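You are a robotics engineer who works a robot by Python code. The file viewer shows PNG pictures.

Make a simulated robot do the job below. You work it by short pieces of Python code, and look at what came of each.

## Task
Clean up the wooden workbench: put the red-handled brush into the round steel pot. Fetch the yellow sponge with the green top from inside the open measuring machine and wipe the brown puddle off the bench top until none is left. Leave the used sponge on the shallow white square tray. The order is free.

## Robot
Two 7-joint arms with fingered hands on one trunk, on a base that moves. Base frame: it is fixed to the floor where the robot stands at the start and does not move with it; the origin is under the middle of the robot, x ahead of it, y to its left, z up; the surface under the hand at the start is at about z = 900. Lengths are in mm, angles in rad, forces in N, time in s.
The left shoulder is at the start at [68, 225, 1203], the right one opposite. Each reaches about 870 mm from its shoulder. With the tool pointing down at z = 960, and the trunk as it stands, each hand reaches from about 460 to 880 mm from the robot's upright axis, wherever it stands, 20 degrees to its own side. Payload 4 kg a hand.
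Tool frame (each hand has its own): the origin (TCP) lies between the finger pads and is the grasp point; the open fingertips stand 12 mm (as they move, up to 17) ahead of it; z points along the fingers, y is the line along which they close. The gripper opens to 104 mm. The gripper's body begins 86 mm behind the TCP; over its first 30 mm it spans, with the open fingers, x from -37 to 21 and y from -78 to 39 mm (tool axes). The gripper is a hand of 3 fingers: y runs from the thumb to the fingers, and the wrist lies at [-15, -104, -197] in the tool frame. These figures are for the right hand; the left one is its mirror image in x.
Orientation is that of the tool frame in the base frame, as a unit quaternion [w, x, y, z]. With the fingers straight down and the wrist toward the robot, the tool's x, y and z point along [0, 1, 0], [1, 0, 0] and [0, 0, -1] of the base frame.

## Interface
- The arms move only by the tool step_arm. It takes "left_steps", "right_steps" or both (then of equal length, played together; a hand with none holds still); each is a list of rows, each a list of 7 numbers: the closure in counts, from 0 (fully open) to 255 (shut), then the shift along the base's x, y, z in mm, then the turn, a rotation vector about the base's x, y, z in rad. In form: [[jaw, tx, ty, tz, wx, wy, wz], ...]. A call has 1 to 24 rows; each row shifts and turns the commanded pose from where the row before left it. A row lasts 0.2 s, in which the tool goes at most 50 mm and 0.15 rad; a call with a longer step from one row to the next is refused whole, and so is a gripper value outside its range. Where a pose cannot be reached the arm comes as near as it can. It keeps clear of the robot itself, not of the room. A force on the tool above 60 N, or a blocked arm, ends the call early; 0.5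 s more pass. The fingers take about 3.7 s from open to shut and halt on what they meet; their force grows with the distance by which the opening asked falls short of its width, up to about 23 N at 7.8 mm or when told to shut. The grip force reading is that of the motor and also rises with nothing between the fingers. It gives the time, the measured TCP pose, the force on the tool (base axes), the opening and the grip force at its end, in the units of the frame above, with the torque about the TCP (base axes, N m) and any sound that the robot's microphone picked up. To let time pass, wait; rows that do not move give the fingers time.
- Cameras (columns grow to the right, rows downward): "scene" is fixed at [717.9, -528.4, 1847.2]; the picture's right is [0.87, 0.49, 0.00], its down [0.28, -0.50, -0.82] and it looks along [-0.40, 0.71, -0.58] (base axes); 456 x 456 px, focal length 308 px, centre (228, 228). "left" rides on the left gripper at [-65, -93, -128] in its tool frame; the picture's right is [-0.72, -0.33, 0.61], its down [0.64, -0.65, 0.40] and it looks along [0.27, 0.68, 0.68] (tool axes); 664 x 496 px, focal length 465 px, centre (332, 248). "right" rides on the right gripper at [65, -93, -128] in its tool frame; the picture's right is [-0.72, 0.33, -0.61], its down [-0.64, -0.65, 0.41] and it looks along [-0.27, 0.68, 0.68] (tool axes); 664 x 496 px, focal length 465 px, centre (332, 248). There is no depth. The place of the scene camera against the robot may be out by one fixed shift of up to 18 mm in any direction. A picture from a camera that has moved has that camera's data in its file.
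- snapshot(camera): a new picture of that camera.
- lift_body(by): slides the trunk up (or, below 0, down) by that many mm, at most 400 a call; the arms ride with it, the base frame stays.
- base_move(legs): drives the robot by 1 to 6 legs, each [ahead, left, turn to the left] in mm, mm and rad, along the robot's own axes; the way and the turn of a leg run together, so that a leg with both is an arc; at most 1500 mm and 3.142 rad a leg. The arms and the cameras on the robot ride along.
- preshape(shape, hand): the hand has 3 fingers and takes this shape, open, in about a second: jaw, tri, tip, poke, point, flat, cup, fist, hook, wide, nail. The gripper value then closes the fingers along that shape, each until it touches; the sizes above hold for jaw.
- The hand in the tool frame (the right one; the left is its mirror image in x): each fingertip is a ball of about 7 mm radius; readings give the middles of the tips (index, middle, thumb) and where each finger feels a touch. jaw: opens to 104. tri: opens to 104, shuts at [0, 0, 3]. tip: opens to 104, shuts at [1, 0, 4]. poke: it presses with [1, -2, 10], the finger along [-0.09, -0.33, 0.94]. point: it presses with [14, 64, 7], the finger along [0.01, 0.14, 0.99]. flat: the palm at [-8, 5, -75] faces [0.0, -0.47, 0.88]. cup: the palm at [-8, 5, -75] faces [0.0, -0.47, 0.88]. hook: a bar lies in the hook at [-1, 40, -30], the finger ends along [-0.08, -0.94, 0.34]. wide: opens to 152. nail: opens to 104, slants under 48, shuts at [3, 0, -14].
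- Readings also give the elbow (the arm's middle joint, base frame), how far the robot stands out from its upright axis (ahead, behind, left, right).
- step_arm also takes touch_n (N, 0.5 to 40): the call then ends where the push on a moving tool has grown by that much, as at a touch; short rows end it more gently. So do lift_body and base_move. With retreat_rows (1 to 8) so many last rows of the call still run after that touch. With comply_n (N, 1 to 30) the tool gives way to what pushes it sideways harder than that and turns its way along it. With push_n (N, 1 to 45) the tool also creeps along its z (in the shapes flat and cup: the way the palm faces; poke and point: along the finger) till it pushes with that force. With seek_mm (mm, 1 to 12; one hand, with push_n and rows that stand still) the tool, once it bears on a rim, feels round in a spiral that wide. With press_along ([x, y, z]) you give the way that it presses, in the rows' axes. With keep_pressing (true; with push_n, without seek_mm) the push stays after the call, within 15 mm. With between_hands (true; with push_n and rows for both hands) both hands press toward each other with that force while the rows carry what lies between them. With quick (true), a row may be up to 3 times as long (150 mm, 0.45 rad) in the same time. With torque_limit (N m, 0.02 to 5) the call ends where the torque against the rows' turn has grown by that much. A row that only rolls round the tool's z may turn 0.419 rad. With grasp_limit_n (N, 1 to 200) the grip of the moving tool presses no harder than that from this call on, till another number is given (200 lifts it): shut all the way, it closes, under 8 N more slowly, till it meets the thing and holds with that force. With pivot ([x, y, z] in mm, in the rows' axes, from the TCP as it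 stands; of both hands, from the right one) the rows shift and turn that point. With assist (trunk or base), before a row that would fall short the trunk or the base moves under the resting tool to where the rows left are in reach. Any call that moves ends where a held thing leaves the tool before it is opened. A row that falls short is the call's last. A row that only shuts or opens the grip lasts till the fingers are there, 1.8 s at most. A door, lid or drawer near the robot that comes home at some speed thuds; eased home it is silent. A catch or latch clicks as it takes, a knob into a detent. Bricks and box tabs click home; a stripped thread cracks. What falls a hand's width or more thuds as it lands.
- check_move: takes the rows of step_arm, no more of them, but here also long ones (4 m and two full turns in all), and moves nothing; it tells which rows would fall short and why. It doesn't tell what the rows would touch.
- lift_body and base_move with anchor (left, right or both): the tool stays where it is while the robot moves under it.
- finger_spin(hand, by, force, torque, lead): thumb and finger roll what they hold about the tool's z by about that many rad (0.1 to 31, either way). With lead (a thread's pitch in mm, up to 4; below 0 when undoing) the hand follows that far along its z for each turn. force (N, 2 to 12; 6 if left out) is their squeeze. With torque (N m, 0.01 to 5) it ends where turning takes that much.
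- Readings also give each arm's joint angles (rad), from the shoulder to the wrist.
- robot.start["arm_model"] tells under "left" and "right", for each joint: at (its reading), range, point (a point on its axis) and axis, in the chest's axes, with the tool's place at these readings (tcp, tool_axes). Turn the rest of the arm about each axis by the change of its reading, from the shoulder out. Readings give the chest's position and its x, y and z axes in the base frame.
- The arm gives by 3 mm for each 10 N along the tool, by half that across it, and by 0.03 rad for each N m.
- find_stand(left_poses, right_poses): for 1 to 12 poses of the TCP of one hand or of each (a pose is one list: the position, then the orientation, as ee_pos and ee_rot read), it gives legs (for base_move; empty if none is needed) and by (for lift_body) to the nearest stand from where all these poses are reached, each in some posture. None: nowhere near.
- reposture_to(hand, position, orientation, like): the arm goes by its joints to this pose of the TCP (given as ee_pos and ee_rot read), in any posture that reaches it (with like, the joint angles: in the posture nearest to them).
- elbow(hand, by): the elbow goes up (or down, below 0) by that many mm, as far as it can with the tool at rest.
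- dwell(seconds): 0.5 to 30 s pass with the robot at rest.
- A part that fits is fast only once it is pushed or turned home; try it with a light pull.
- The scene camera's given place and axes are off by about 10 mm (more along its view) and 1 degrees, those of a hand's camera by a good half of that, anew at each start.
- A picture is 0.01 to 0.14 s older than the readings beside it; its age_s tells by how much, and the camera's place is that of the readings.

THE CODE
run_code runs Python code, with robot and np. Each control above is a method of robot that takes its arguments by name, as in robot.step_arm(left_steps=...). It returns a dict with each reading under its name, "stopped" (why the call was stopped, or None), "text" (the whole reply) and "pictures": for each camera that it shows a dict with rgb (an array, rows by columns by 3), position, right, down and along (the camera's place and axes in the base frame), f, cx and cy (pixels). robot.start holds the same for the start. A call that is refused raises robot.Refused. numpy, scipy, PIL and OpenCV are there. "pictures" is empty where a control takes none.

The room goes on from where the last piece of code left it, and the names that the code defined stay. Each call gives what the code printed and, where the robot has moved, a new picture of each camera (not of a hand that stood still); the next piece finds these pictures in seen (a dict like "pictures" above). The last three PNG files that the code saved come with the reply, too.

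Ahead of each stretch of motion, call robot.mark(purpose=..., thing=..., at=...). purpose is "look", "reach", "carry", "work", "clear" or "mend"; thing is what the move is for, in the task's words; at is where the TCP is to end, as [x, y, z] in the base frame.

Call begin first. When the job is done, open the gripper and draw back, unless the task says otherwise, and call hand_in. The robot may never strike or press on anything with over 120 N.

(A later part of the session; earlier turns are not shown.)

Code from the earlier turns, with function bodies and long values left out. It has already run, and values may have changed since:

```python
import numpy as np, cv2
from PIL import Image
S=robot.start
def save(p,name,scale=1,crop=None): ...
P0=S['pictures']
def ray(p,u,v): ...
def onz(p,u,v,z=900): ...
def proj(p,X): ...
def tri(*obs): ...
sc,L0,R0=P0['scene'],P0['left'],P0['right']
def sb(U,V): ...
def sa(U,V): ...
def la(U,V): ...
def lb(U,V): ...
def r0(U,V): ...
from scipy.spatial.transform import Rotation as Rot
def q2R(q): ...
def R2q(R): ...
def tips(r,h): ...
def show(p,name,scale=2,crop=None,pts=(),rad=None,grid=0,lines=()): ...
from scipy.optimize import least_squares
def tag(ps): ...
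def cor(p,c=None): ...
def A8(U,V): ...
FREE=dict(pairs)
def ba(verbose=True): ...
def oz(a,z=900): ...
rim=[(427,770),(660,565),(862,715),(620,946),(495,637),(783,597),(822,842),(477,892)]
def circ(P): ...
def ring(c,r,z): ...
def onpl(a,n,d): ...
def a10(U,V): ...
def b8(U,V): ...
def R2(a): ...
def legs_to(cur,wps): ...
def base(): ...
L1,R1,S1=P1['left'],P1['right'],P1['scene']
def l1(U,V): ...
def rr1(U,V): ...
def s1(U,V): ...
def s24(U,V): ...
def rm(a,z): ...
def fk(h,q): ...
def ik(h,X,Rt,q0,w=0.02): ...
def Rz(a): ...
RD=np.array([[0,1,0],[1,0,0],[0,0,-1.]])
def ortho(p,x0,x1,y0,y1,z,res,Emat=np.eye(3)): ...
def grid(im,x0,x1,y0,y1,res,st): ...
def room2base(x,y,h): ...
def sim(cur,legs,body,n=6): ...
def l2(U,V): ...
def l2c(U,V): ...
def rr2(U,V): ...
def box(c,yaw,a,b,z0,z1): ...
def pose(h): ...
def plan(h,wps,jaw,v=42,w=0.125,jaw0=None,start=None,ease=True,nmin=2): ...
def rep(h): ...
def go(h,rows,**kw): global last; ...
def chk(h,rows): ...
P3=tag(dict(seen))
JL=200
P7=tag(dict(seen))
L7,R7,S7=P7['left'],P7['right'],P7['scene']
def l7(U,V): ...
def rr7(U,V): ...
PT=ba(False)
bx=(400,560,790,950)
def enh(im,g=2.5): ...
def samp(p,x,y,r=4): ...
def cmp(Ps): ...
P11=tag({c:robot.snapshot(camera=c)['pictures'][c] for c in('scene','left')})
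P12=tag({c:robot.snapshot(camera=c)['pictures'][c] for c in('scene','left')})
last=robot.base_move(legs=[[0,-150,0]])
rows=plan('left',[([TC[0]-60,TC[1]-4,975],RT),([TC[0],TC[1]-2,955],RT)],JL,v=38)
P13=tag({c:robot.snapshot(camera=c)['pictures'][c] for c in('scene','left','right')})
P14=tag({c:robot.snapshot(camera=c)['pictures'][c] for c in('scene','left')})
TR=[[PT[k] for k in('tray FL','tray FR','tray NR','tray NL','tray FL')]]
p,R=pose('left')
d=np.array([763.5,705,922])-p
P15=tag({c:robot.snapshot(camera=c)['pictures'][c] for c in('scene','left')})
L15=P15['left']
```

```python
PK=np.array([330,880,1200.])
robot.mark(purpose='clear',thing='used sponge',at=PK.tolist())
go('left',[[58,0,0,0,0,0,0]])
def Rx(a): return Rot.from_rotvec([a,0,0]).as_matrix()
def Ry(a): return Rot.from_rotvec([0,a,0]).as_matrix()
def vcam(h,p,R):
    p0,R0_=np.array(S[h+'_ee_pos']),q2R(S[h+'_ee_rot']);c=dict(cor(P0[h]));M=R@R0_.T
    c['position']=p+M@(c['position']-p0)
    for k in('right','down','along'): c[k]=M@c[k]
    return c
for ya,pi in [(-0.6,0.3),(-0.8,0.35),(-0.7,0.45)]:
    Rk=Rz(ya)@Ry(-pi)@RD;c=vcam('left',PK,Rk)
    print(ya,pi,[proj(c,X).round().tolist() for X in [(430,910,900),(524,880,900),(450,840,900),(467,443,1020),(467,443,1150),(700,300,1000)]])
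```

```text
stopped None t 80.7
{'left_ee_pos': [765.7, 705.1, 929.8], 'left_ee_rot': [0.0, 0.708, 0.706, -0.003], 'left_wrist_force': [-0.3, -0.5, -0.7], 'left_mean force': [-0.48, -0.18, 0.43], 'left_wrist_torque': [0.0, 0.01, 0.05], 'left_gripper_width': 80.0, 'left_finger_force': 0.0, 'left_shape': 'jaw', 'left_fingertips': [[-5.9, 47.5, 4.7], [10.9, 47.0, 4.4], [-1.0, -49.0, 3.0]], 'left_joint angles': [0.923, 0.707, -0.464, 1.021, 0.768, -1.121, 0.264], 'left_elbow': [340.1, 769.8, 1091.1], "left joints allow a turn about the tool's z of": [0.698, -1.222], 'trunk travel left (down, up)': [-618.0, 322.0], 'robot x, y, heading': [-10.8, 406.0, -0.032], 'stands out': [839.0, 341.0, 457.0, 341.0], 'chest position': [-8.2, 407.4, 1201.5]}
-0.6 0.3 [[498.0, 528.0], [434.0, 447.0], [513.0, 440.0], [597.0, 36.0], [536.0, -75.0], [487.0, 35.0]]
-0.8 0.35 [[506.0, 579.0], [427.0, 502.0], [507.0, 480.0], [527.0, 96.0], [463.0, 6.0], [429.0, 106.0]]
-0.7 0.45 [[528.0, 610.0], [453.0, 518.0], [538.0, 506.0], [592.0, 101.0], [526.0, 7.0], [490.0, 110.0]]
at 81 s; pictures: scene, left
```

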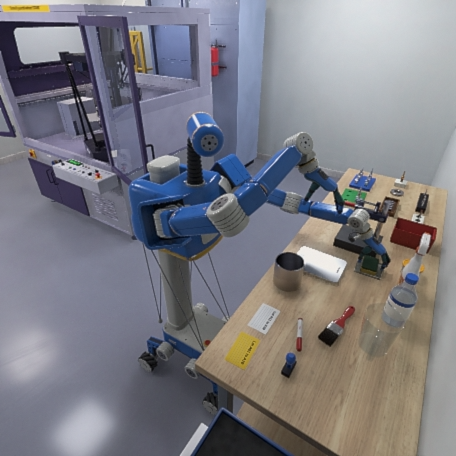

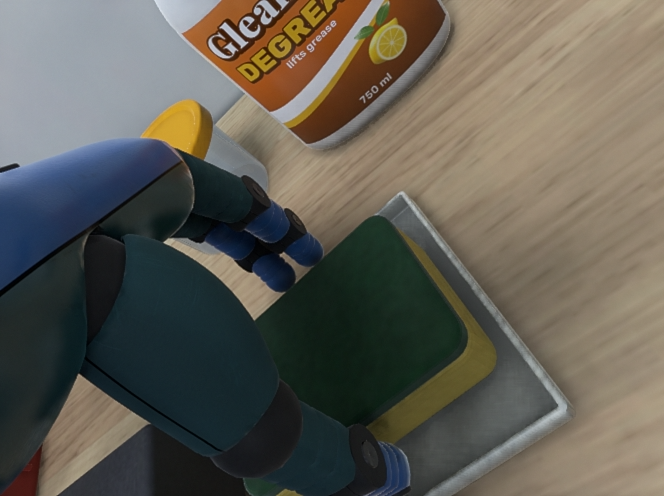

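```python
p,R=pose('left')
for pk,ya,pi in [((280,980,1130),-0.75,0.25),((300,1000,1150),-0.8,0.3),((260,950,1120),-0.7,0.25)]:
    Rk=Rz(ya)@Ry(-pi)@RD;c=vcam('left',np.array(pk,float),Rk)
    print(pk,ya,pi,[proj(c,X).round().tolist() for X in [(430,910,900),(524,880,900),(450,840,900),(467,443,1020),(467,443,1130),(700,300,1000),(762,707,920)]])
    rows=plan('left',[(p+[-5,0,55],None),([480,730,1050],Rz(-0.1)@RD),(pk,Rk)],0,jaw0=58)
    print(len(rows));chk('left',rows)
```

```text
(280, 980, 1130) -0.75 0.25 [[430.0, 371.0], [373.0, 333.0], [438.0, 304.0], [477.0, -26.0], [425.0, -108.0], [393.0, 4.0], [305.0, 219.0]]
18
every row is in reach
left fingertips at the last pose, as now bent (base frame): [[308.0, 944.0, 1138.0], [319.0, 956.0, 1138.0], [244.0, 1012.0, 1115.0]]
(300, 1000, 1150) -0.8 0.3 [[471.0, 384.0], [406.0, 349.0], [473.0, 317.0], [495.0, 2.0], [446.0, -73.0], [408.0, 34.0], [327.0, 240.0]]
18
every row is in reach
left fingertips at the last pose, as now bent (base frame): [[326.0, 963.0, 1161.0], [338.0, 975.0, 1161.0], [266.0, 1033.0, 1133.0]]
(260, 950, 1120) -0.7 0.25 [[401.0, 386.0], [351.0, 341.0], [414.0, 316.0], [471.0, -25.0], [418.0, -110.0], [393.0, -1.0], [297.0, 218.0]]
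18
every row is in reach
left fingertips at the last pose, as now bent (base frame): [[290.0, 916.0, 1128.0], [301.0, 929.0, 1128.0], [222.0, 980.0, 1105.0]]
at 81 s; pictures: scene
```

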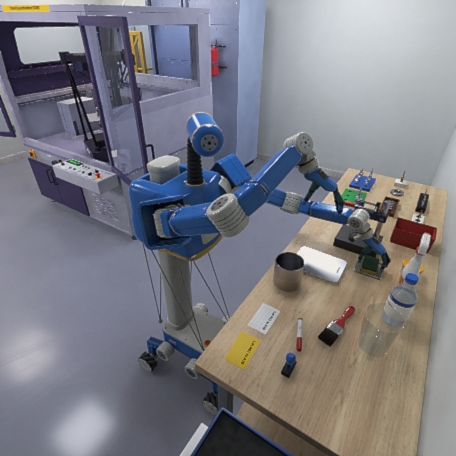

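```python
pk=np.array([290,1000,1160.]);Rk=Rz(-0.85)@Ry(-0.52)@RD;c=vcam('left',pk,Rk)
print([proj(c,X).round().tolist() for X in [(430,910,900),(524,880,900),(450,840,900),(467,443,1020),(467,443,1130),(700,300,1000),(762,707,920)]])
rows=plan('left',[(p+[-5,0,55],None),([480,730,1050],Rz(-0.1)@RD),(pk,Rk)],0,jaw0=58)
robot.mark(purpose='clear',thing='used sponge',at=pk.tolist())
r=chk('left',rows)
if 'every row is in reach' in r: go('left',rows)
P16=tag({c:robot.snapshot(camera=c)['pictures'][c] for c in('scene','left','right')})
bx=(390,580,790,970)
Image.fromarray(np.hstack([enh(ortho(P['left'],*bx,900,0.3),1.8) for P in (P7,P16)])).save('a.png')
save(P16['right'],'b.png',5,(130,210,390,450))
```

```text
[[507.0, 463.0], [441.0, 425.0], [511.0, 393.0], [530.0, 95.0], [481.0, 32.0], [451.0, 126.0], [368.0, 316.0]]
every row is in reach
left fingertips at the last pose, as now bent (base frame): [[312.0, 964.0, 1181.0], [324.0, 975.0, 1181.0], [261.0, 1031.0, 1133.0]]
Traceback (most recent call last):
  File "code42", line 7, in <module>
    if 'every row is in reach' in r: go('left',rows)
                                     ~~^^^^^^^^^^^^^
  File "code18", line 22, in go
    last=robot.step_arm(**{h+'_steps':rows},**kw);rep(h);return last
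Refused: row 7 steps farther than a row can; nothing moved
at 81 s; pictures: scene
```

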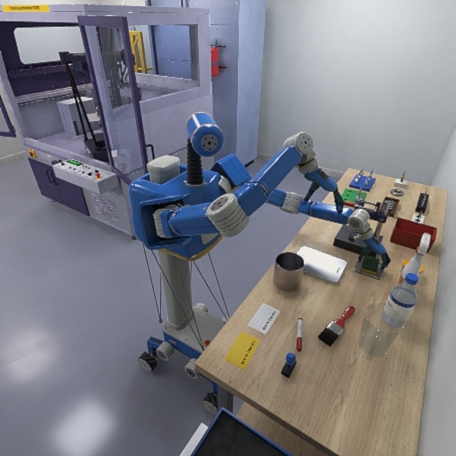

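```python
_plan=plan
def plan(h,wps,jaw,v=42,w=0.125,**k):
    while True:
        rows=_plan(h,wps,jaw,v=v,w=w,**k);A=np.array(rows)
        if np.linalg.norm(A[:,1:4],axis=1).max()<=49 and np.linalg.norm(A[:,4:],axis=1).max()<=0.148: return rows
        v*=0.96;w*=0.96
rows=plan('left',[(p+[-5,0,55],None),([480,730,1050],Rz(-0.1)@RD),(pk,Rk)],0,jaw0=58);print(len(rows))
go('left',rows)
P16=tag({c:robot.snapshot(camera=c)['pictures'][c] for c in('scene','left','right')})
bx=(390,580,790,970)
Image.fromarray(np.hstack([enh(ortho(P['left'],*bx,900,0.3),1.8) for P in (P7,P16)])).save('a.png')
save(P16['right'],'b.png',5,(130,210,390,450))
```

```text
20
stopped None t 85.0
{'left_ee_pos': [289.0, 998.0, 1158.3], 'left_ee_rot': [0.245, 0.903, 0.34, 0.092], 'left_wrist_force': [0.0, 0.3, -0.6], 'left_wrist_torque': [0.0, -0.02, -0.01], 'left_gripper_width': 96.3, 'left_finger_force': 0.0, 'left_shape': 'jaw', 'left_fingertips': [[-6.0, 58.4, 3.2], [10.2, 59.6, 3.7], [-0.1, -59.1, 2.0]], 'left_joint angles': [-0.478, 1.176, 1.187, 1.349, 2.281, -1.827, -1.068], 'left_elbow': [-6.6, 932.9, 1123.1], "left joints allow a turn about the tool's z of": [0.698, -3.142], 'trunk travel left (down, up)': [-618.0, 322.0], 'robot x, y, heading': [-10.8, 406.0, -0.032], 'stands out': [637.0, 341.0, 814.0, 340.0], 'chest position': [-9.0, 409.6, 1201.9]}
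at 86 s; pictures: scene, left, a.png, b.png
```

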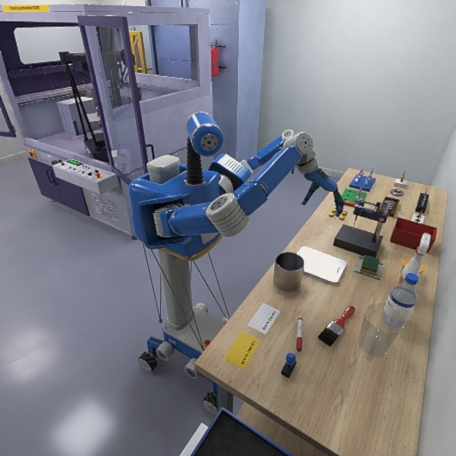

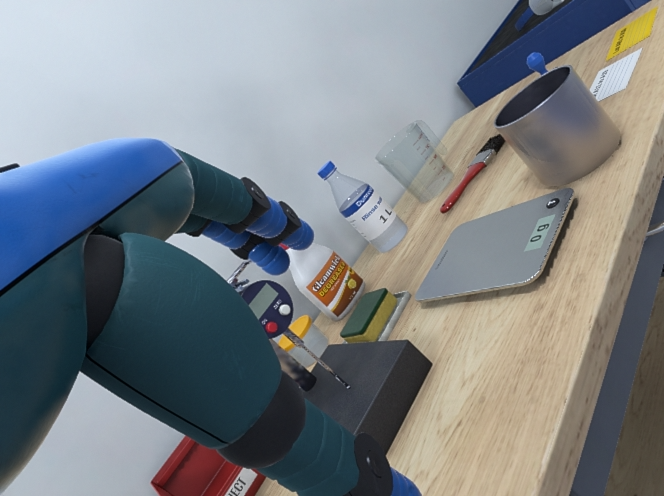

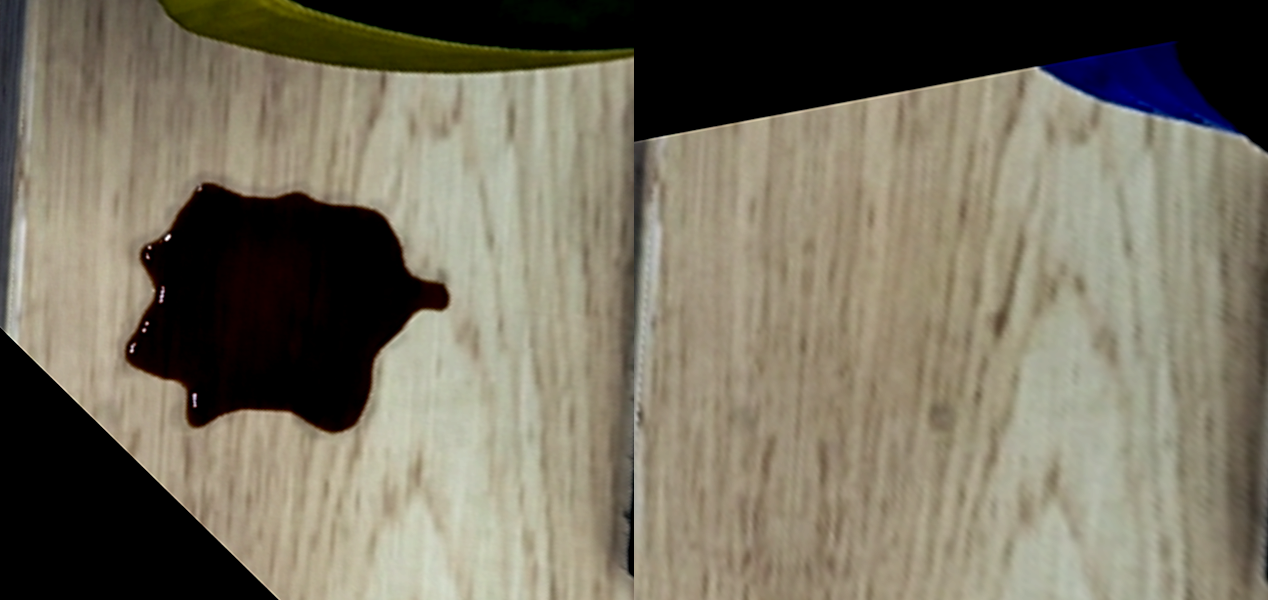

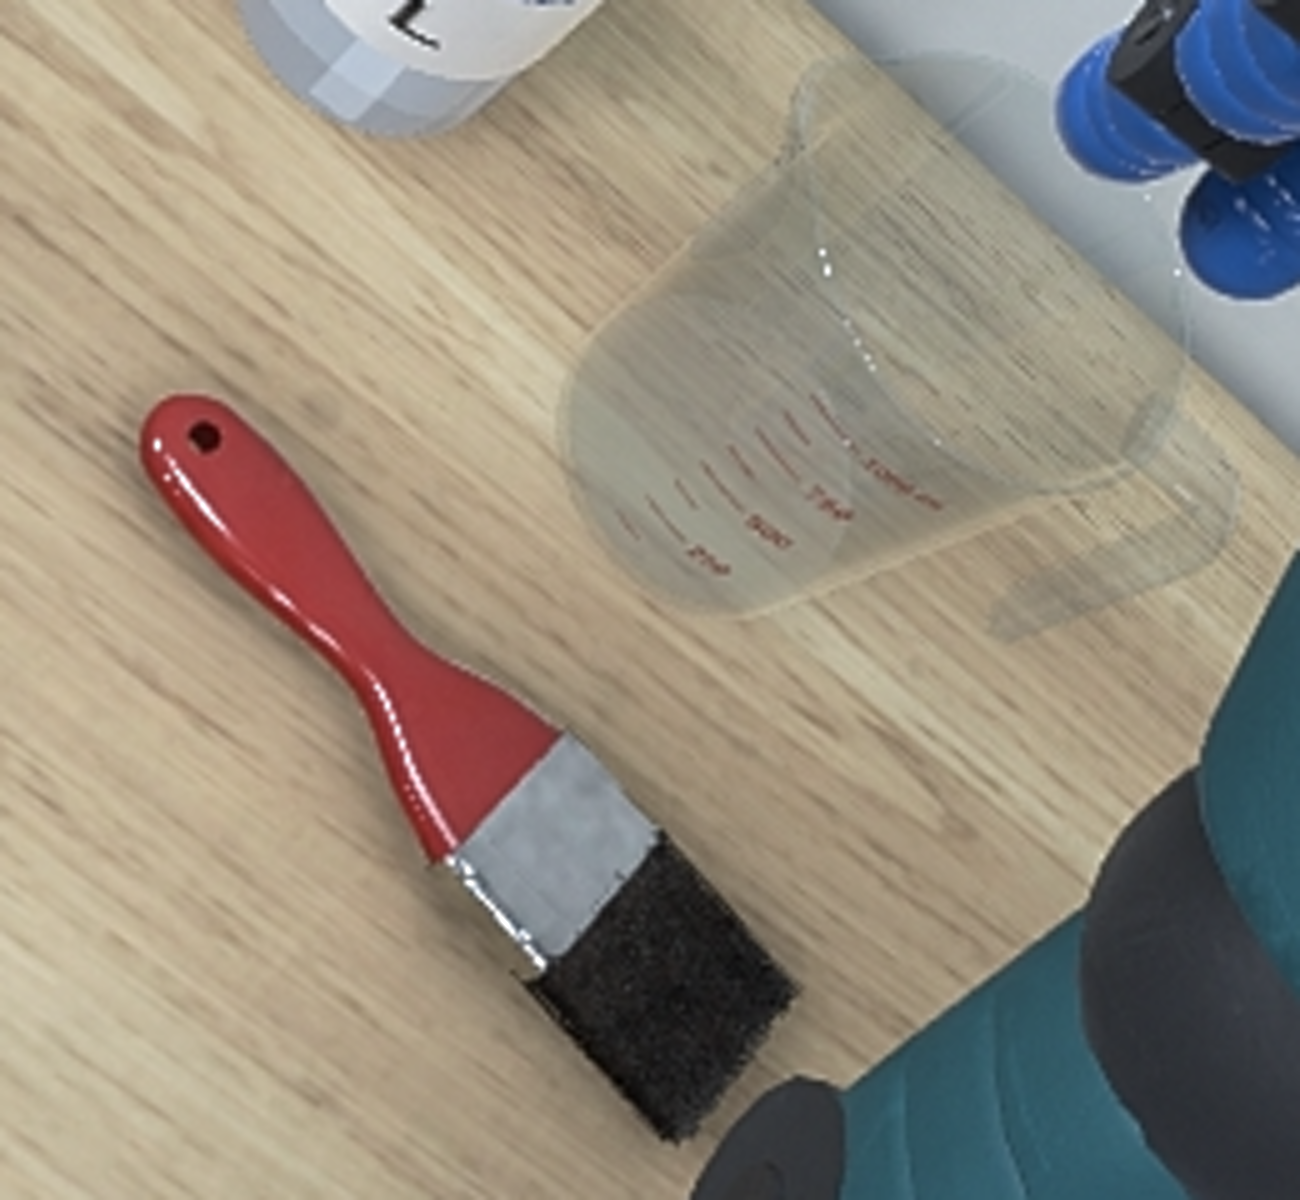

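```python
L16,R16=P16['left'],P16['right']
u,v=proj(cor(L16),[481.5,845,900]).astype(int);print(u,v)
def st(p):
    a=np.asarray(p['rgb']).astype(float)[v-25:v+25,u-25:u+25];return cv2.resize(np.clip((a-a.mean((0,1)))*5+128,0,255).astype(np.uint8),None,fx=7,fy=7,interpolation=cv2.INTER_CUBIC)
Image.fromarray(np.hstack([st(L16),st(L1),st(P3['left'])])).save('a.png')
def r16(U,V): return (R16,130+U/5,210+V/5)
FREE['hole']=FREE['hole'][:2]+(r16(205,437),)
FREE['fer hf']=(r16(566,731),la(583,264))
FREE['fer bf']=(r16(662,832),la(661,208))
FREE['bristle far']=FREE['bristle far'][:2]+(r16(800,988),)
PT=ba(False)
for n in ['hole','fer hf','fer bf','bristle far','bristle near']: print(n,PT[n].round(1),[np.round(proj(cor(p),PT[n])-[u,v],1).tolist() for p,u,v in FREE[n]])
bx=(620,900,190,470)
Image.fromarray(np.hstack([grid(ortho(p,*bx,907,0.4),*bx,0.4,20) for p in (R16,L0)])).save('b.png')
save(L16,'c.png',6,(420,50,640,230))
```

```text
482 399
hole [740.8 421.9 911.8] [[0.1, 0.1], [0.3, -0.1], [-0.3, -0.4]]
fer hf [733.  303.  908.3] [[-0.2, -0.1], [0.1, -0.2]]
fer bf [723.2 268.  912.1] [[0.0, 0.0], [-0.0, 0.0]]
bristle far [708.9 213.8 910.8] [[-0.0, 0.2], [-0.5, -0.4], [-0.5, 0.5]]
bristle near [660.7 227.1 912. ] [[-0.9, 0.2], [-0.6, -0.2]]
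at 86 s; pictures: a.png, b.png, c.png
```

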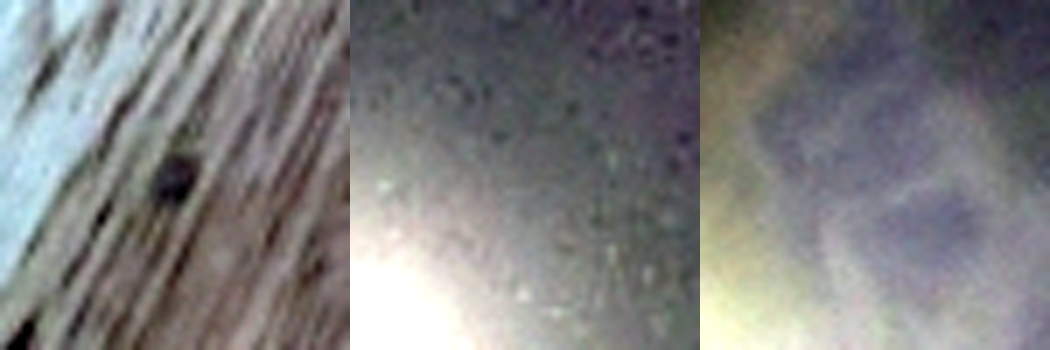

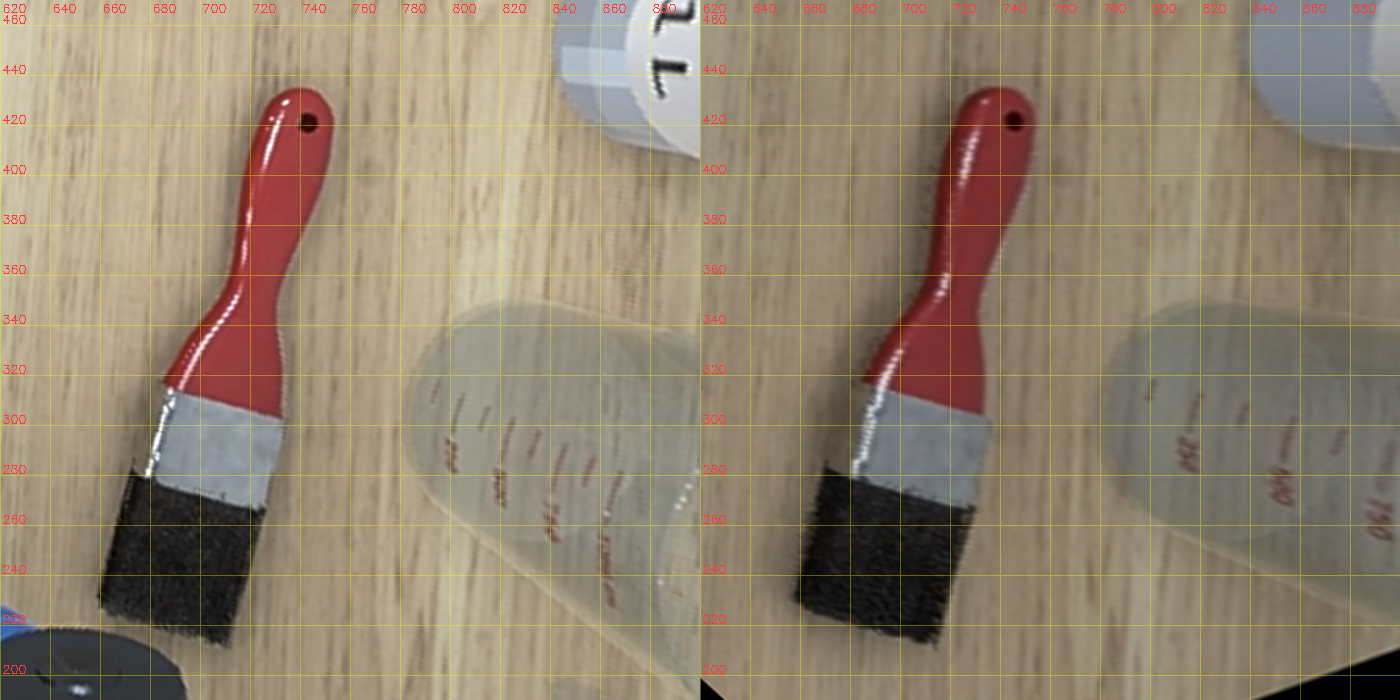

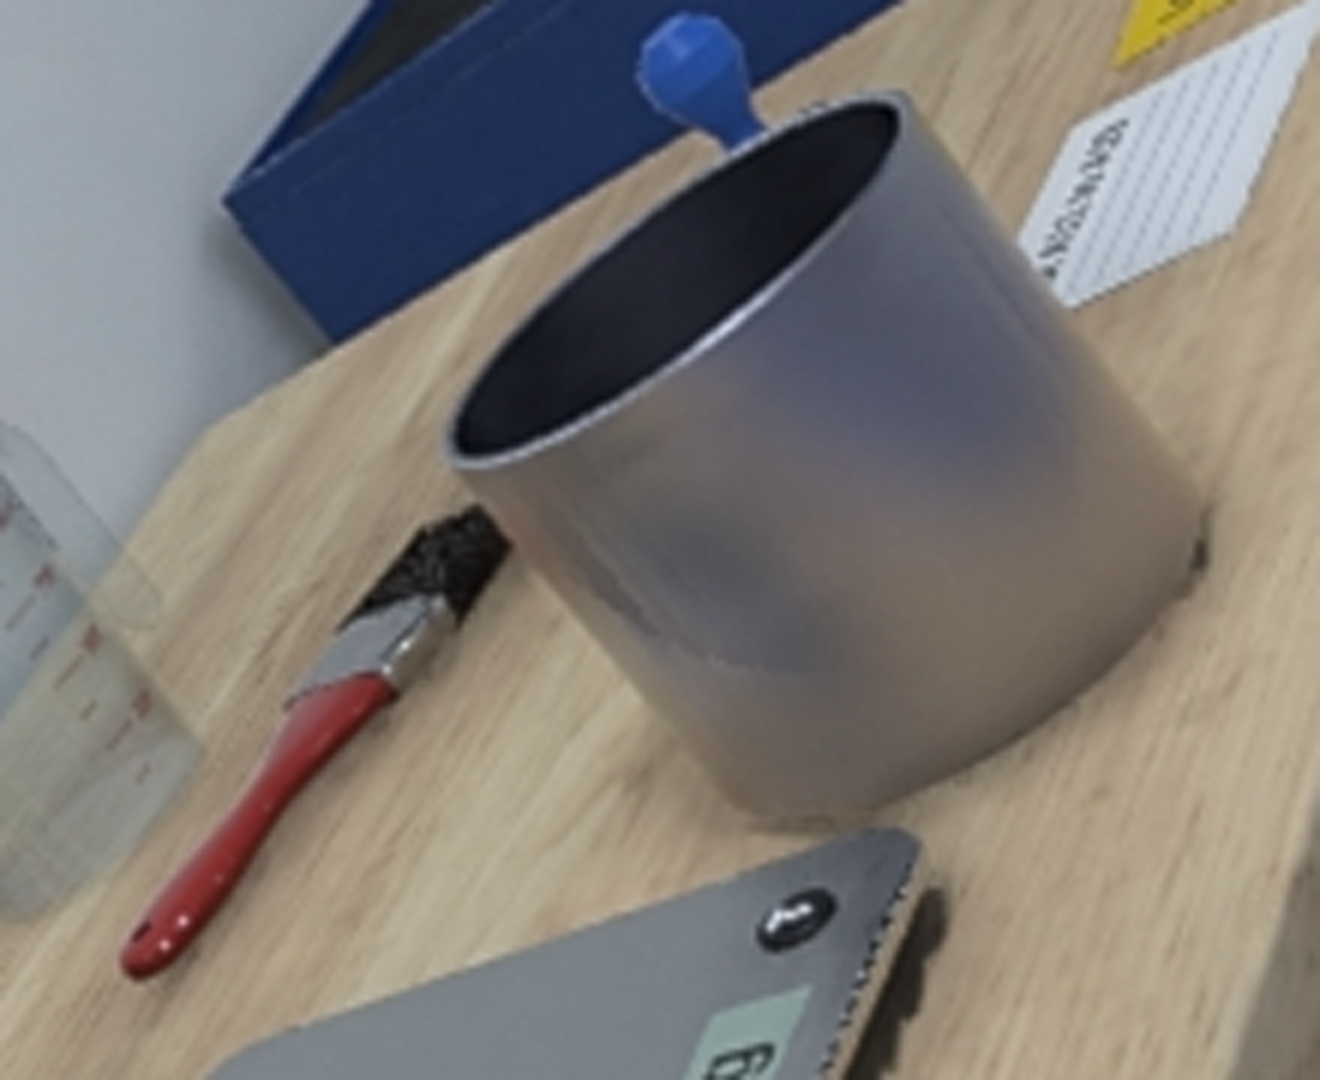

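```python
Lm=dict(L16);Lm['rgb']=np.mean([robot.snapshot(camera='left')['pictures']['left']['rgb'].astype(float) for i in range(4)],0)
def patch(p,x,y):
    a=ortho(p,x-16,x+16,y-16,y+16,900,0.1).astype(float);m=np.median(a[220:].reshape(-1,3),0)
    return np.clip((a/m-1)*450+150,0,255).astype(np.uint8)
Image.fromarray(np.vstack([np.hstack([patch(p,481.5,845) for p in (L7,P11['left'],P12['left'],Lm)]),np.hstack([patch(L0,481.5,845),patch(L7,423,845),patch(Lm,423,845),patch(R16,770,403)])])).save('a.png')
for p,x,y in [(Lm,481.5,845),(L7,423,845),(R16,770,403)]:
    print(samp(p,x,y,2)/((samp(p,x,y+11,2)+samp(p,x,y-11,2))/2))
save(Lm,'b.png',5,(400,330,580,496))
```

```text
code45:5: RuntimeWarning: divide by zero encountered in divide
  return np.clip((a/m-1)*450+150,0,255).astype(np.uint8)
code45:5: RuntimeWarning: invalid value encountered in divide
  return np.clip((a/m-1)*450+150,0,255).astype(np.uint8)
code45:5: RuntimeWarning: invalid value encountered in cast
  return np.clip((a/m-1)*450+150,0,255).astype(np.uint8)
[0.928 0.914 0.922]
[1.886 1.887 1.862]
[0.907 0.9   0.908]
at 89 s; pictures: a.png, b.png
```

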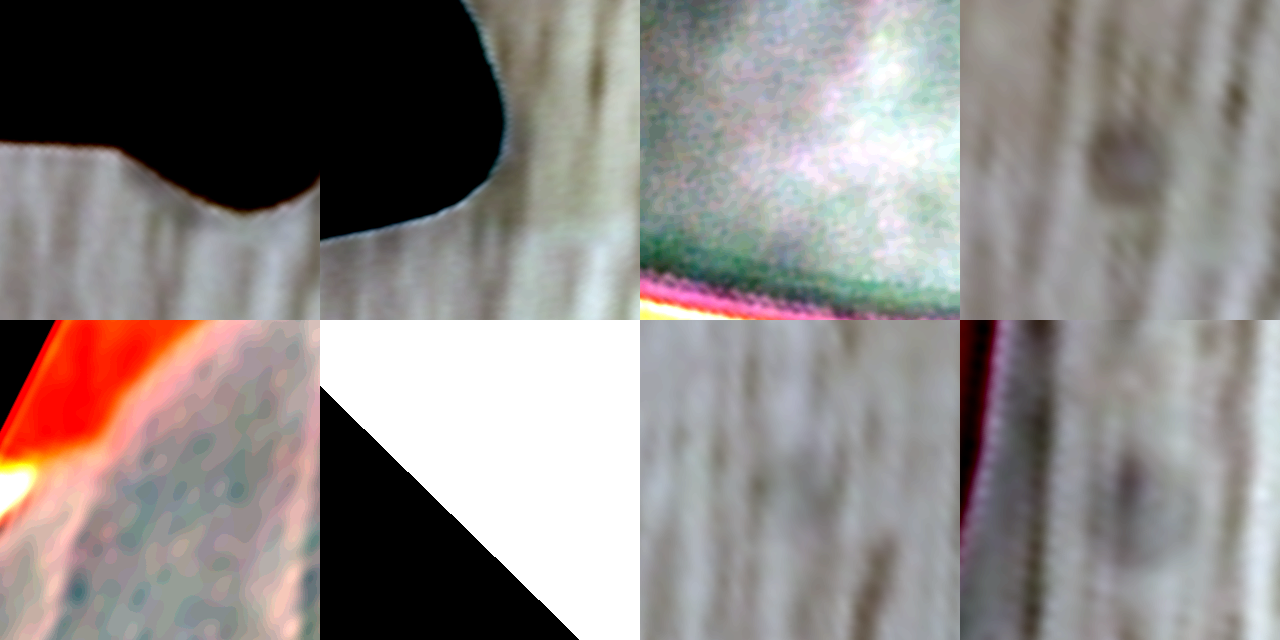

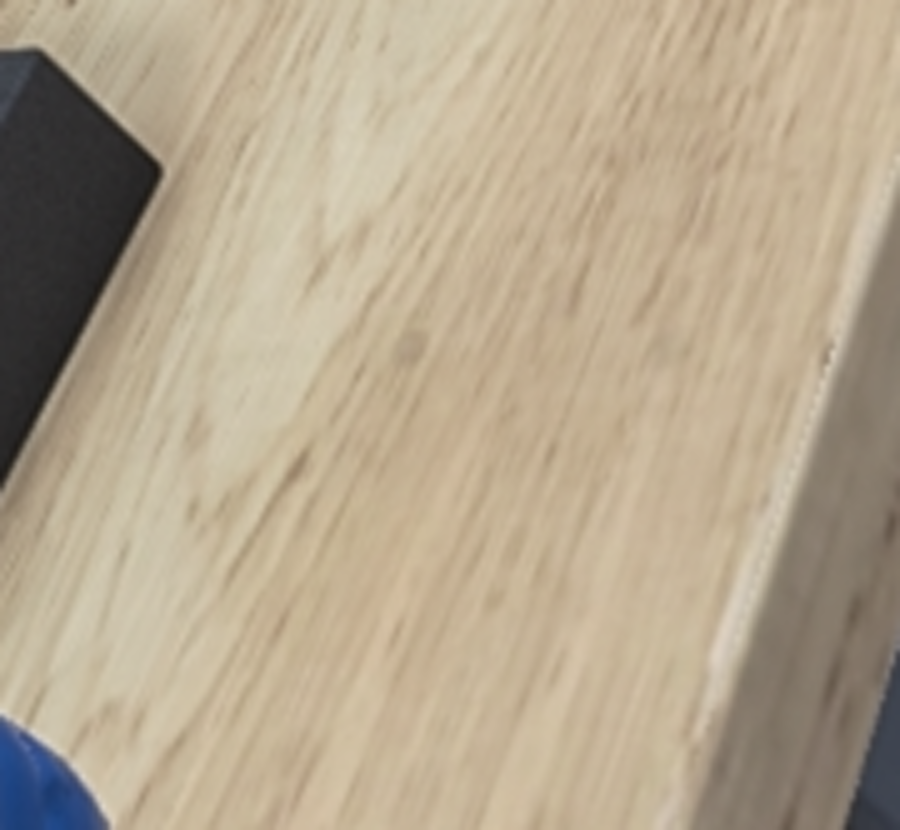

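```python
def l16(U,V): return (L16,420+U/6,50+V/6)
def s13(U,V): return (P13['scene'],270+U/10,170+V/10)
obs=[la(*a) for a in rim]+[l16(*a) for a in [(443,445),(470,470),(890,90),(910,110),(640,212),(735,338)]]+[s13(*a) for a in [(55,910),(200,817),(220,1008),(345,925)]]
def rr(x):
    return [np.linalg.norm(onz(cor(p),u,v,x[3])[:2]-x[:2])-x[2] for p,u,v in obs]
s=least_squares(rr,[467,443,58,1020]);POT=s.x;print(POT,s.fun.round(1))
print('spout',tri((cor(R16),130+810/5,210+65/5),(cor(L0),330+210/3,80/3),(cor(L16),376,157)))
B0=np.array([685.5,220,908]);bd=np.array([740.8,421.9,908])-B0;bd/=np.linalg.norm(bd);byaw=np.arctan2(-bd[0],bd[1])
SG=184;GB=B0+bd*SG+[0,0,3];RB=Rz(byaw)@RD;print(GB,byaw)
def Rlean(ya,lean): return Rz(ya)@Rx(np.pi/2-lean)@RD
def tcp_for(foot,R,s=SG): return np.array(foot)+R@np.array([s,0,-3.])
ya=byaw;dl=Rz(ya)@[0,1,0];pc=np.array([POT[0],POT[1],0])
Ra=Rlean(ya,0.35);Rf=Rlean(ya,0.58)
Wp=[(GB+[-12,2,55],RB),(GB,RB),(GB+[-20,0,90],RB),(tcp_for(pc-dl*5+[0,0,1050],Ra),Ra),(tcp_for(pc-dl*36+[0,0,908],Rf),Rf)]
def longrows(h,W,jaw):
    p,R=pose(h);o=[]
    for q,Q in W: o.append([jaw]+(q-p).tolist()+Rot.from_matrix(Q@R.T).as_rotvec().tolist());p,R=q,Q
    return o
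print([w[0] for w in Wp])
r=chk('right',longrows('right',Wp,140))
```

```text
[ 466.931  441.472   59.894 1019.67 ] [-0.6 -0.7 -0.9  0.1 -1.4 -1.6 -1.1 -0.7 -0.2  0.2 -0.2 -1.6  5.7  5.5
 -0.5 -1.3  0.8 -1.6]
spout (array([ 830.244,  373.417, 1055.041]), [array([-0.5,  0.8]), array([-2.5, -1.9]), array([1.4, 0.5])])
[734.107 397.464 911.   ] -0.2673413733387875
[array([722.107, 399.464, 966.   ]), array([734.107, 397.464, 911.   ]), array([ 714.107,  397.464, 1001.   ]), array([ 481.533,  494.784, 1223.873]), array([ 483.395,  501.585, 1063.553])]
every row is in reach
right fingertips at the last pose, as now bent (base frame): [[539.0, 491.0, 1069.0], [538.0, 483.0, 1054.0], [425.0, 518.0, 1064.0]]
at 91 s; pictures: scene
```

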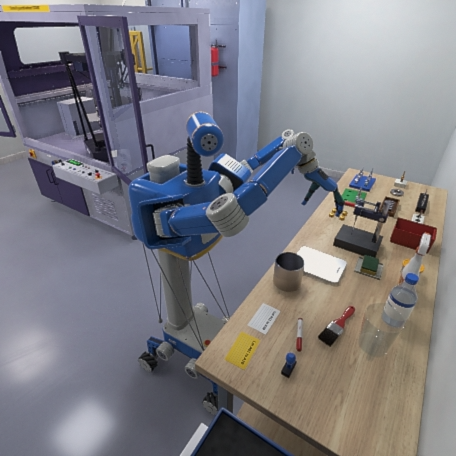

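```python
robot.mark(purpose='reach',thing='red-handled brush',at=GB.tolist())
rows=plan('right',[(GB+[-10,2,50],RB)],135,jaw0=0,v=38)
go('right',rows)
P17=tag({c:robot.snapshot(camera=c)['pictures'][c] for c in('scene','left','right')})
bx=(680,800,320,460)
Image.fromarray(np.hstack([grid(ortho(p,*bx,908,0.2),*bx,0.2,10) for p in (R16,P17['right'])])).save('b.png')
```

```text
stopped None t 95.2
{'right_ee_pos': [722.4, 398.2, 962.5], 'right_ee_rot': [-0.002, 0.796, 0.606, -0.001], 'right_wrist_force': [-0.1, -0.2, 0.4], 'right_wrist_torque': [0.06, 0.0, 0.03], 'right_gripper_width': 48.3, 'right_finger_force': 0.0, 'right_shape': 'jaw', 'right_fingertips': [[6.5, 30.8, 3.6], [-11.0, 31.7, 4.0], [0.0, -32.6, 3.2]], 'right_joint angles': [1.494, 0.351, -1.365, 0.997, -2.189, 1.234, -1.834], 'right_elbow': [393.1, 180.2, 1194.8], "right joints allow a turn about the tool's z of": [0.524, -0.873], 'trunk travel left (down, up)': [-618.0, 322.0], 'robot x, y, heading': [-10.8, 406.0, -0.032], 'stands out': [797.0, 341.0, 814.0, 308.0], 'chest position': [-8.7, 408.3, 1201.5]}
at 96 s; pictures: scene, right, b.png
```

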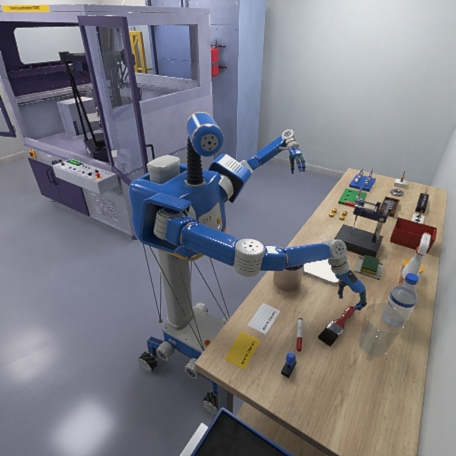

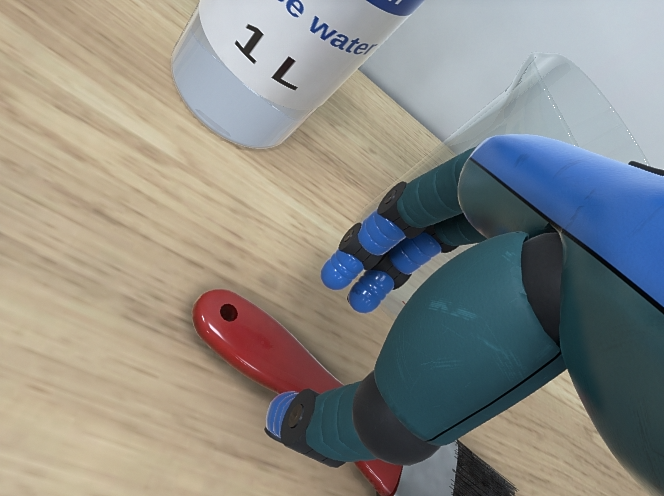

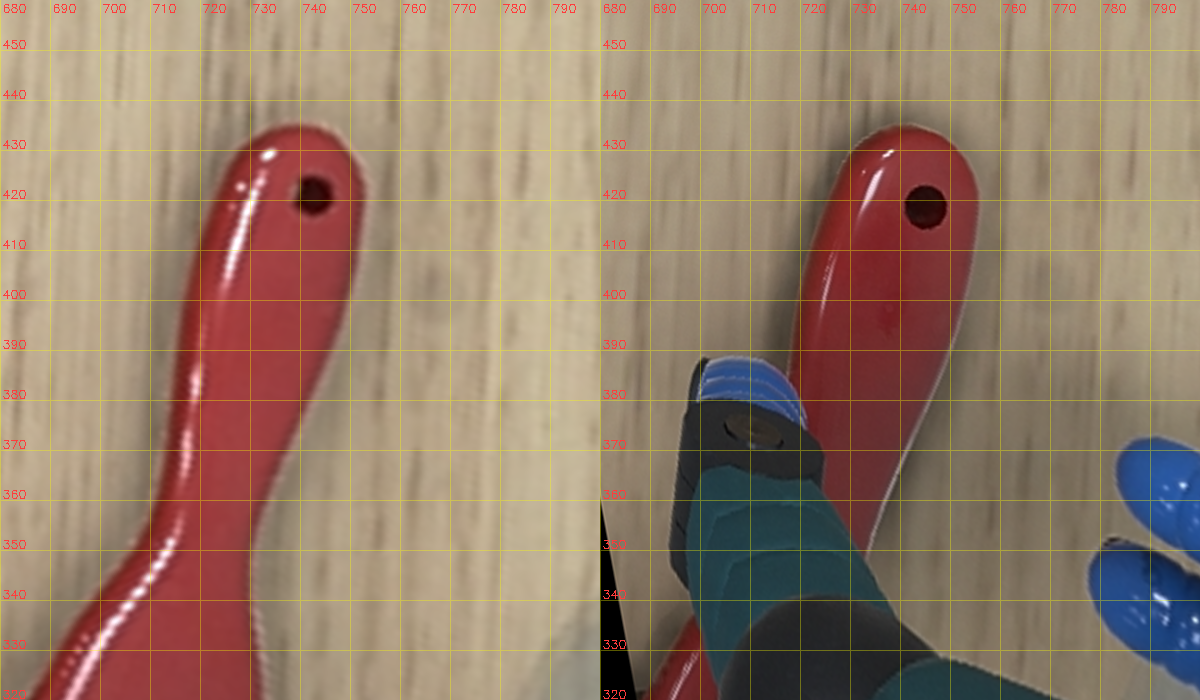

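```python
GB=np.array([735.5,397.5,911]);p,R=pose('right');d=GB-p
rows=[[135,d[0]/4,d[1]/4,(922-p[2])/4,0,0,0]]*4
go('right',rows)
if last['stopped'] is None:
    p,R=pose('right');d=GB-p
    go('right',[[135,d[0]/7,d[1]/7,(908.5-p[2])/7,0,0,0]]*7,touch_n=2)
    print(last['text'])
```

```text
stopped None t 99.4
{'right_ee_pos': [735.0, 397.7, 922.5], 'right_ee_rot': [-0.002, 0.796, 0.606, -0.002], 'right_wrist_force': [0.0, 0.8, 0.6], 'right_wrist_torque': [0.0, -0.02, 0.0], 'right_gripper_width': 48.3, 'right_finger_force': 0.1, 'right_shape': 'jaw', 'right_fingertips': [[6.5, 30.8, 3.6], [-11.0, 31.7, 4.0], [0.0, -32.6, 3.2]], 'right_joint angles': [1.452, 0.272, -1.391, 0.845, -2.203, 1.143, -1.871], 'right_elbow': [388.8, 200.7, 1178.6], "right joints allow a turn about the tool's z of": [0.349, -0.698], 'trunk travel left (down, up)': [-618.0, 322.0], 'robot x, y, heading': [-10.8, 406.0, -0.032], 'stands out': [810.0, 341.0, 814.0, 307.0], 'chest position': [-8.4, 408.5, 1201.5]}
stopped stopped in row 7 (right hand): the force on the tool changed by as much as was asked; the commanded pose now lies on the row's line, as far along as the tool got t 101.6
{'right_ee_pos': [736.2, 398.6, 912.2], 'right_ee_rot': [-0.002, 0.796, 0.606, -0.001], 'right_wrist_force': [-0.1, 0.2, -0.5], 'right_wrist_torque': [-0.02, -0.01, 0.01], 'right_gripper_width': 48.9, 'right_finger_force': 0.0, 'right_shape': 'jaw', 'right_fingertips': [[6.5, 30.8, 3.6], [-11.0, 31.7, 4.0], [0.0, -32.6, 3.2]], 'right_joint angles': [1.44, 0.255, -1.401, 0.817, -2.208, 1.121, -1.871], 'right_elbow': [389.8, 205.2, 1172.2], "right joints allow a turn about the tool's z of": [0.349, -0.698], 'trunk travel left (down, up)': [-617.0, 323.0], 'robot x, y, heading': [-10.8, 406.0, -0.032], 'stands out':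 [812.0, 341.0, 814.0, 307.0], 'chest position': [-8.7, 408.3, 1201.5], 'stopped in row 7 (right hand)': "the force on the tool changed by as much as was asked; the commanded pose now lies on the row's line, as far along as the tool got"}
time_s: 101.6
left_ee_pos: [288.9, 998.0, 1158.1]
left_ee_rot: [0.244, 0.903, 0.342, 0.092]
left_wrist_force: [-0.4, -0.7, -0.2]
left_wrist_torque: [-0.03, 0.04, -0.04]
left_gripper_width: 96.3
left_finger_force: 0.0
left_shape: jaw
left_fingertips: [[-6.0, 58.4, 3.2], [10.2, 59.6, 3.7], [-0.1, -59.1, 2.0]]
left_joint angles: [-0.478, 1.176, 1.19, 1.353, 2.278, -1.827, -1.063]
left_elbow: [-7.4, 931.6, 1122.1]
right_ee_pos: [736.2, 398.6, 912.2]
right_ee_rot: [-0.002, 0.796, 0.606, -0.001]
right_wrist_force: [-0.1, 0.2, -0.5]
right_wrist_torque: [-0.02, -0.01, 0.01]
right_gripper_width: 48.9
right_finger_force: 0.0
right_shape: jaw
right_fingertips: [[6.5, 30.8, 3.6], [-11.0, 31.7, 4.0], [0.0, -32.6, 3.2]]
right_joint angles: [1.44, 0.255, -1.401, 0.817, -2.208, 1.121, -1.871]
right_elbow: [389.8, 205.2, 1172.2]
right joints allow a turn about the tool's z of: [0.349, -0.698]
trunk travel left (down, up): [-617.0, 323.0]
robot x, y, heading: [-10.8, 406.0, -0.032]
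stands out: [812.0, 341.0, 814.0, 307.0]
chest position: [-8.7, 408.3, 1201.5]
chest axes: [[0.9994, -0.0332, -0.002], [0.0332, 0.9994, -0.0026], [0.0021, 0.0026, 1.0]]
stopped in row 7 (right hand): the force on the tool changed by as much as was asked; the commanded pose now lies on the row's line, as far along as the tool got
at 102 s; pictures: scene, right
```

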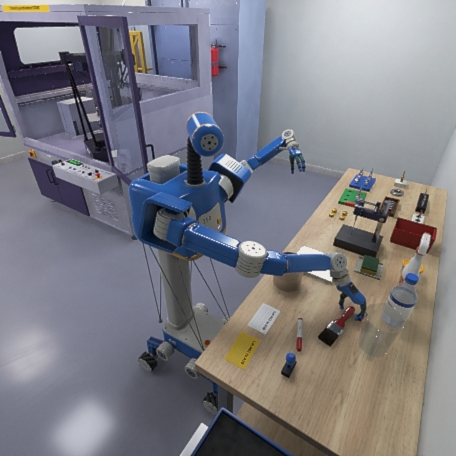

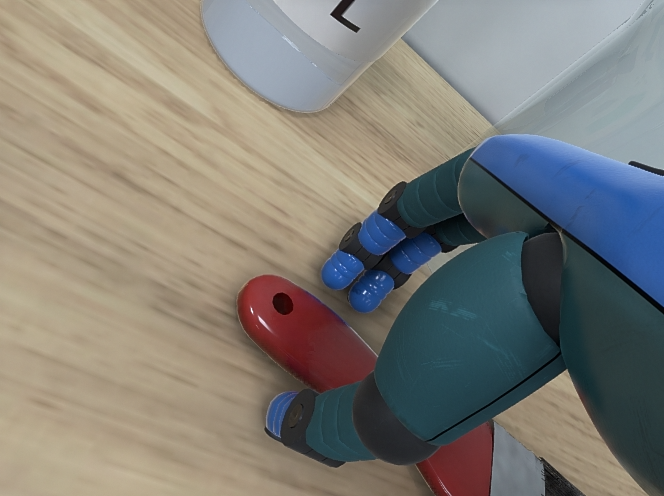

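```python
P18=tag(dict(seen))
go('right',[[255,0,0,0,0,0,0]]*3,grasp_limit_n=18)
P19=tag({c:robot.snapshot(camera=c)['pictures'][c] for c in('right',)});r19=last
show(cor(P19['right']),'a.png',4,(210,210,520,496),pts=tips(last,'right'),rad=7)
print(tri((cor(P18['right']),282.5,304),(cor(P17['right']),229,312),(cor(R16),171,297.4)))
```

```text
stopped None t 105.5
{'right_ee_pos': [736.1, 398.9, 912.4], 'right_ee_rot': [-0.002, 0.796, 0.606, -0.001], 'right_wrist_force': [-0.4, 0.4, -0.5], 'right_mean force': [0.11, 0.06, 0.02], 'right_wrist_torque': [0.0, -0.04, 0.0], 'right_gripper_width': 24.9, 'right_finger_force': 17.9, 'right_shape': 'jaw', 'right_fingertips': [[5.7, 20.4, 3.5], [-10.0, 19.2, 3.6], [-0.1, -21.0, 3.4]], 'right_touch': [[5.9, 16.4, 3.9], [-9.6, 13.8, 3.8], [-0.1, -16.1, 3.4]], 'right_joint angles': [1.44, 0.255, -1.401, 0.817, -2.208, 1.121, -1.871], 'right_elbow': [389.8, 205.2, 1172.2], "right joints allow a turn about the tool's z of": [0.349, -0.698], 'trunk travel left (down, up)': [-617.0, 323.0], 'robot x, y, heading': [-10.8, 406.0, -0.032], 'stands out': [803.0, 341.0, 814.0, 307.0], 'chest position': [-8.8, 408.4, 1201.5]}
(array([739.96 , 421.701, 915.952]), [array([-0.3,  0. ]), array([-1.2,  2.7]), array([ 0.7, -0.9])])
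at 106 s; pictures: scene, right, a.png
```

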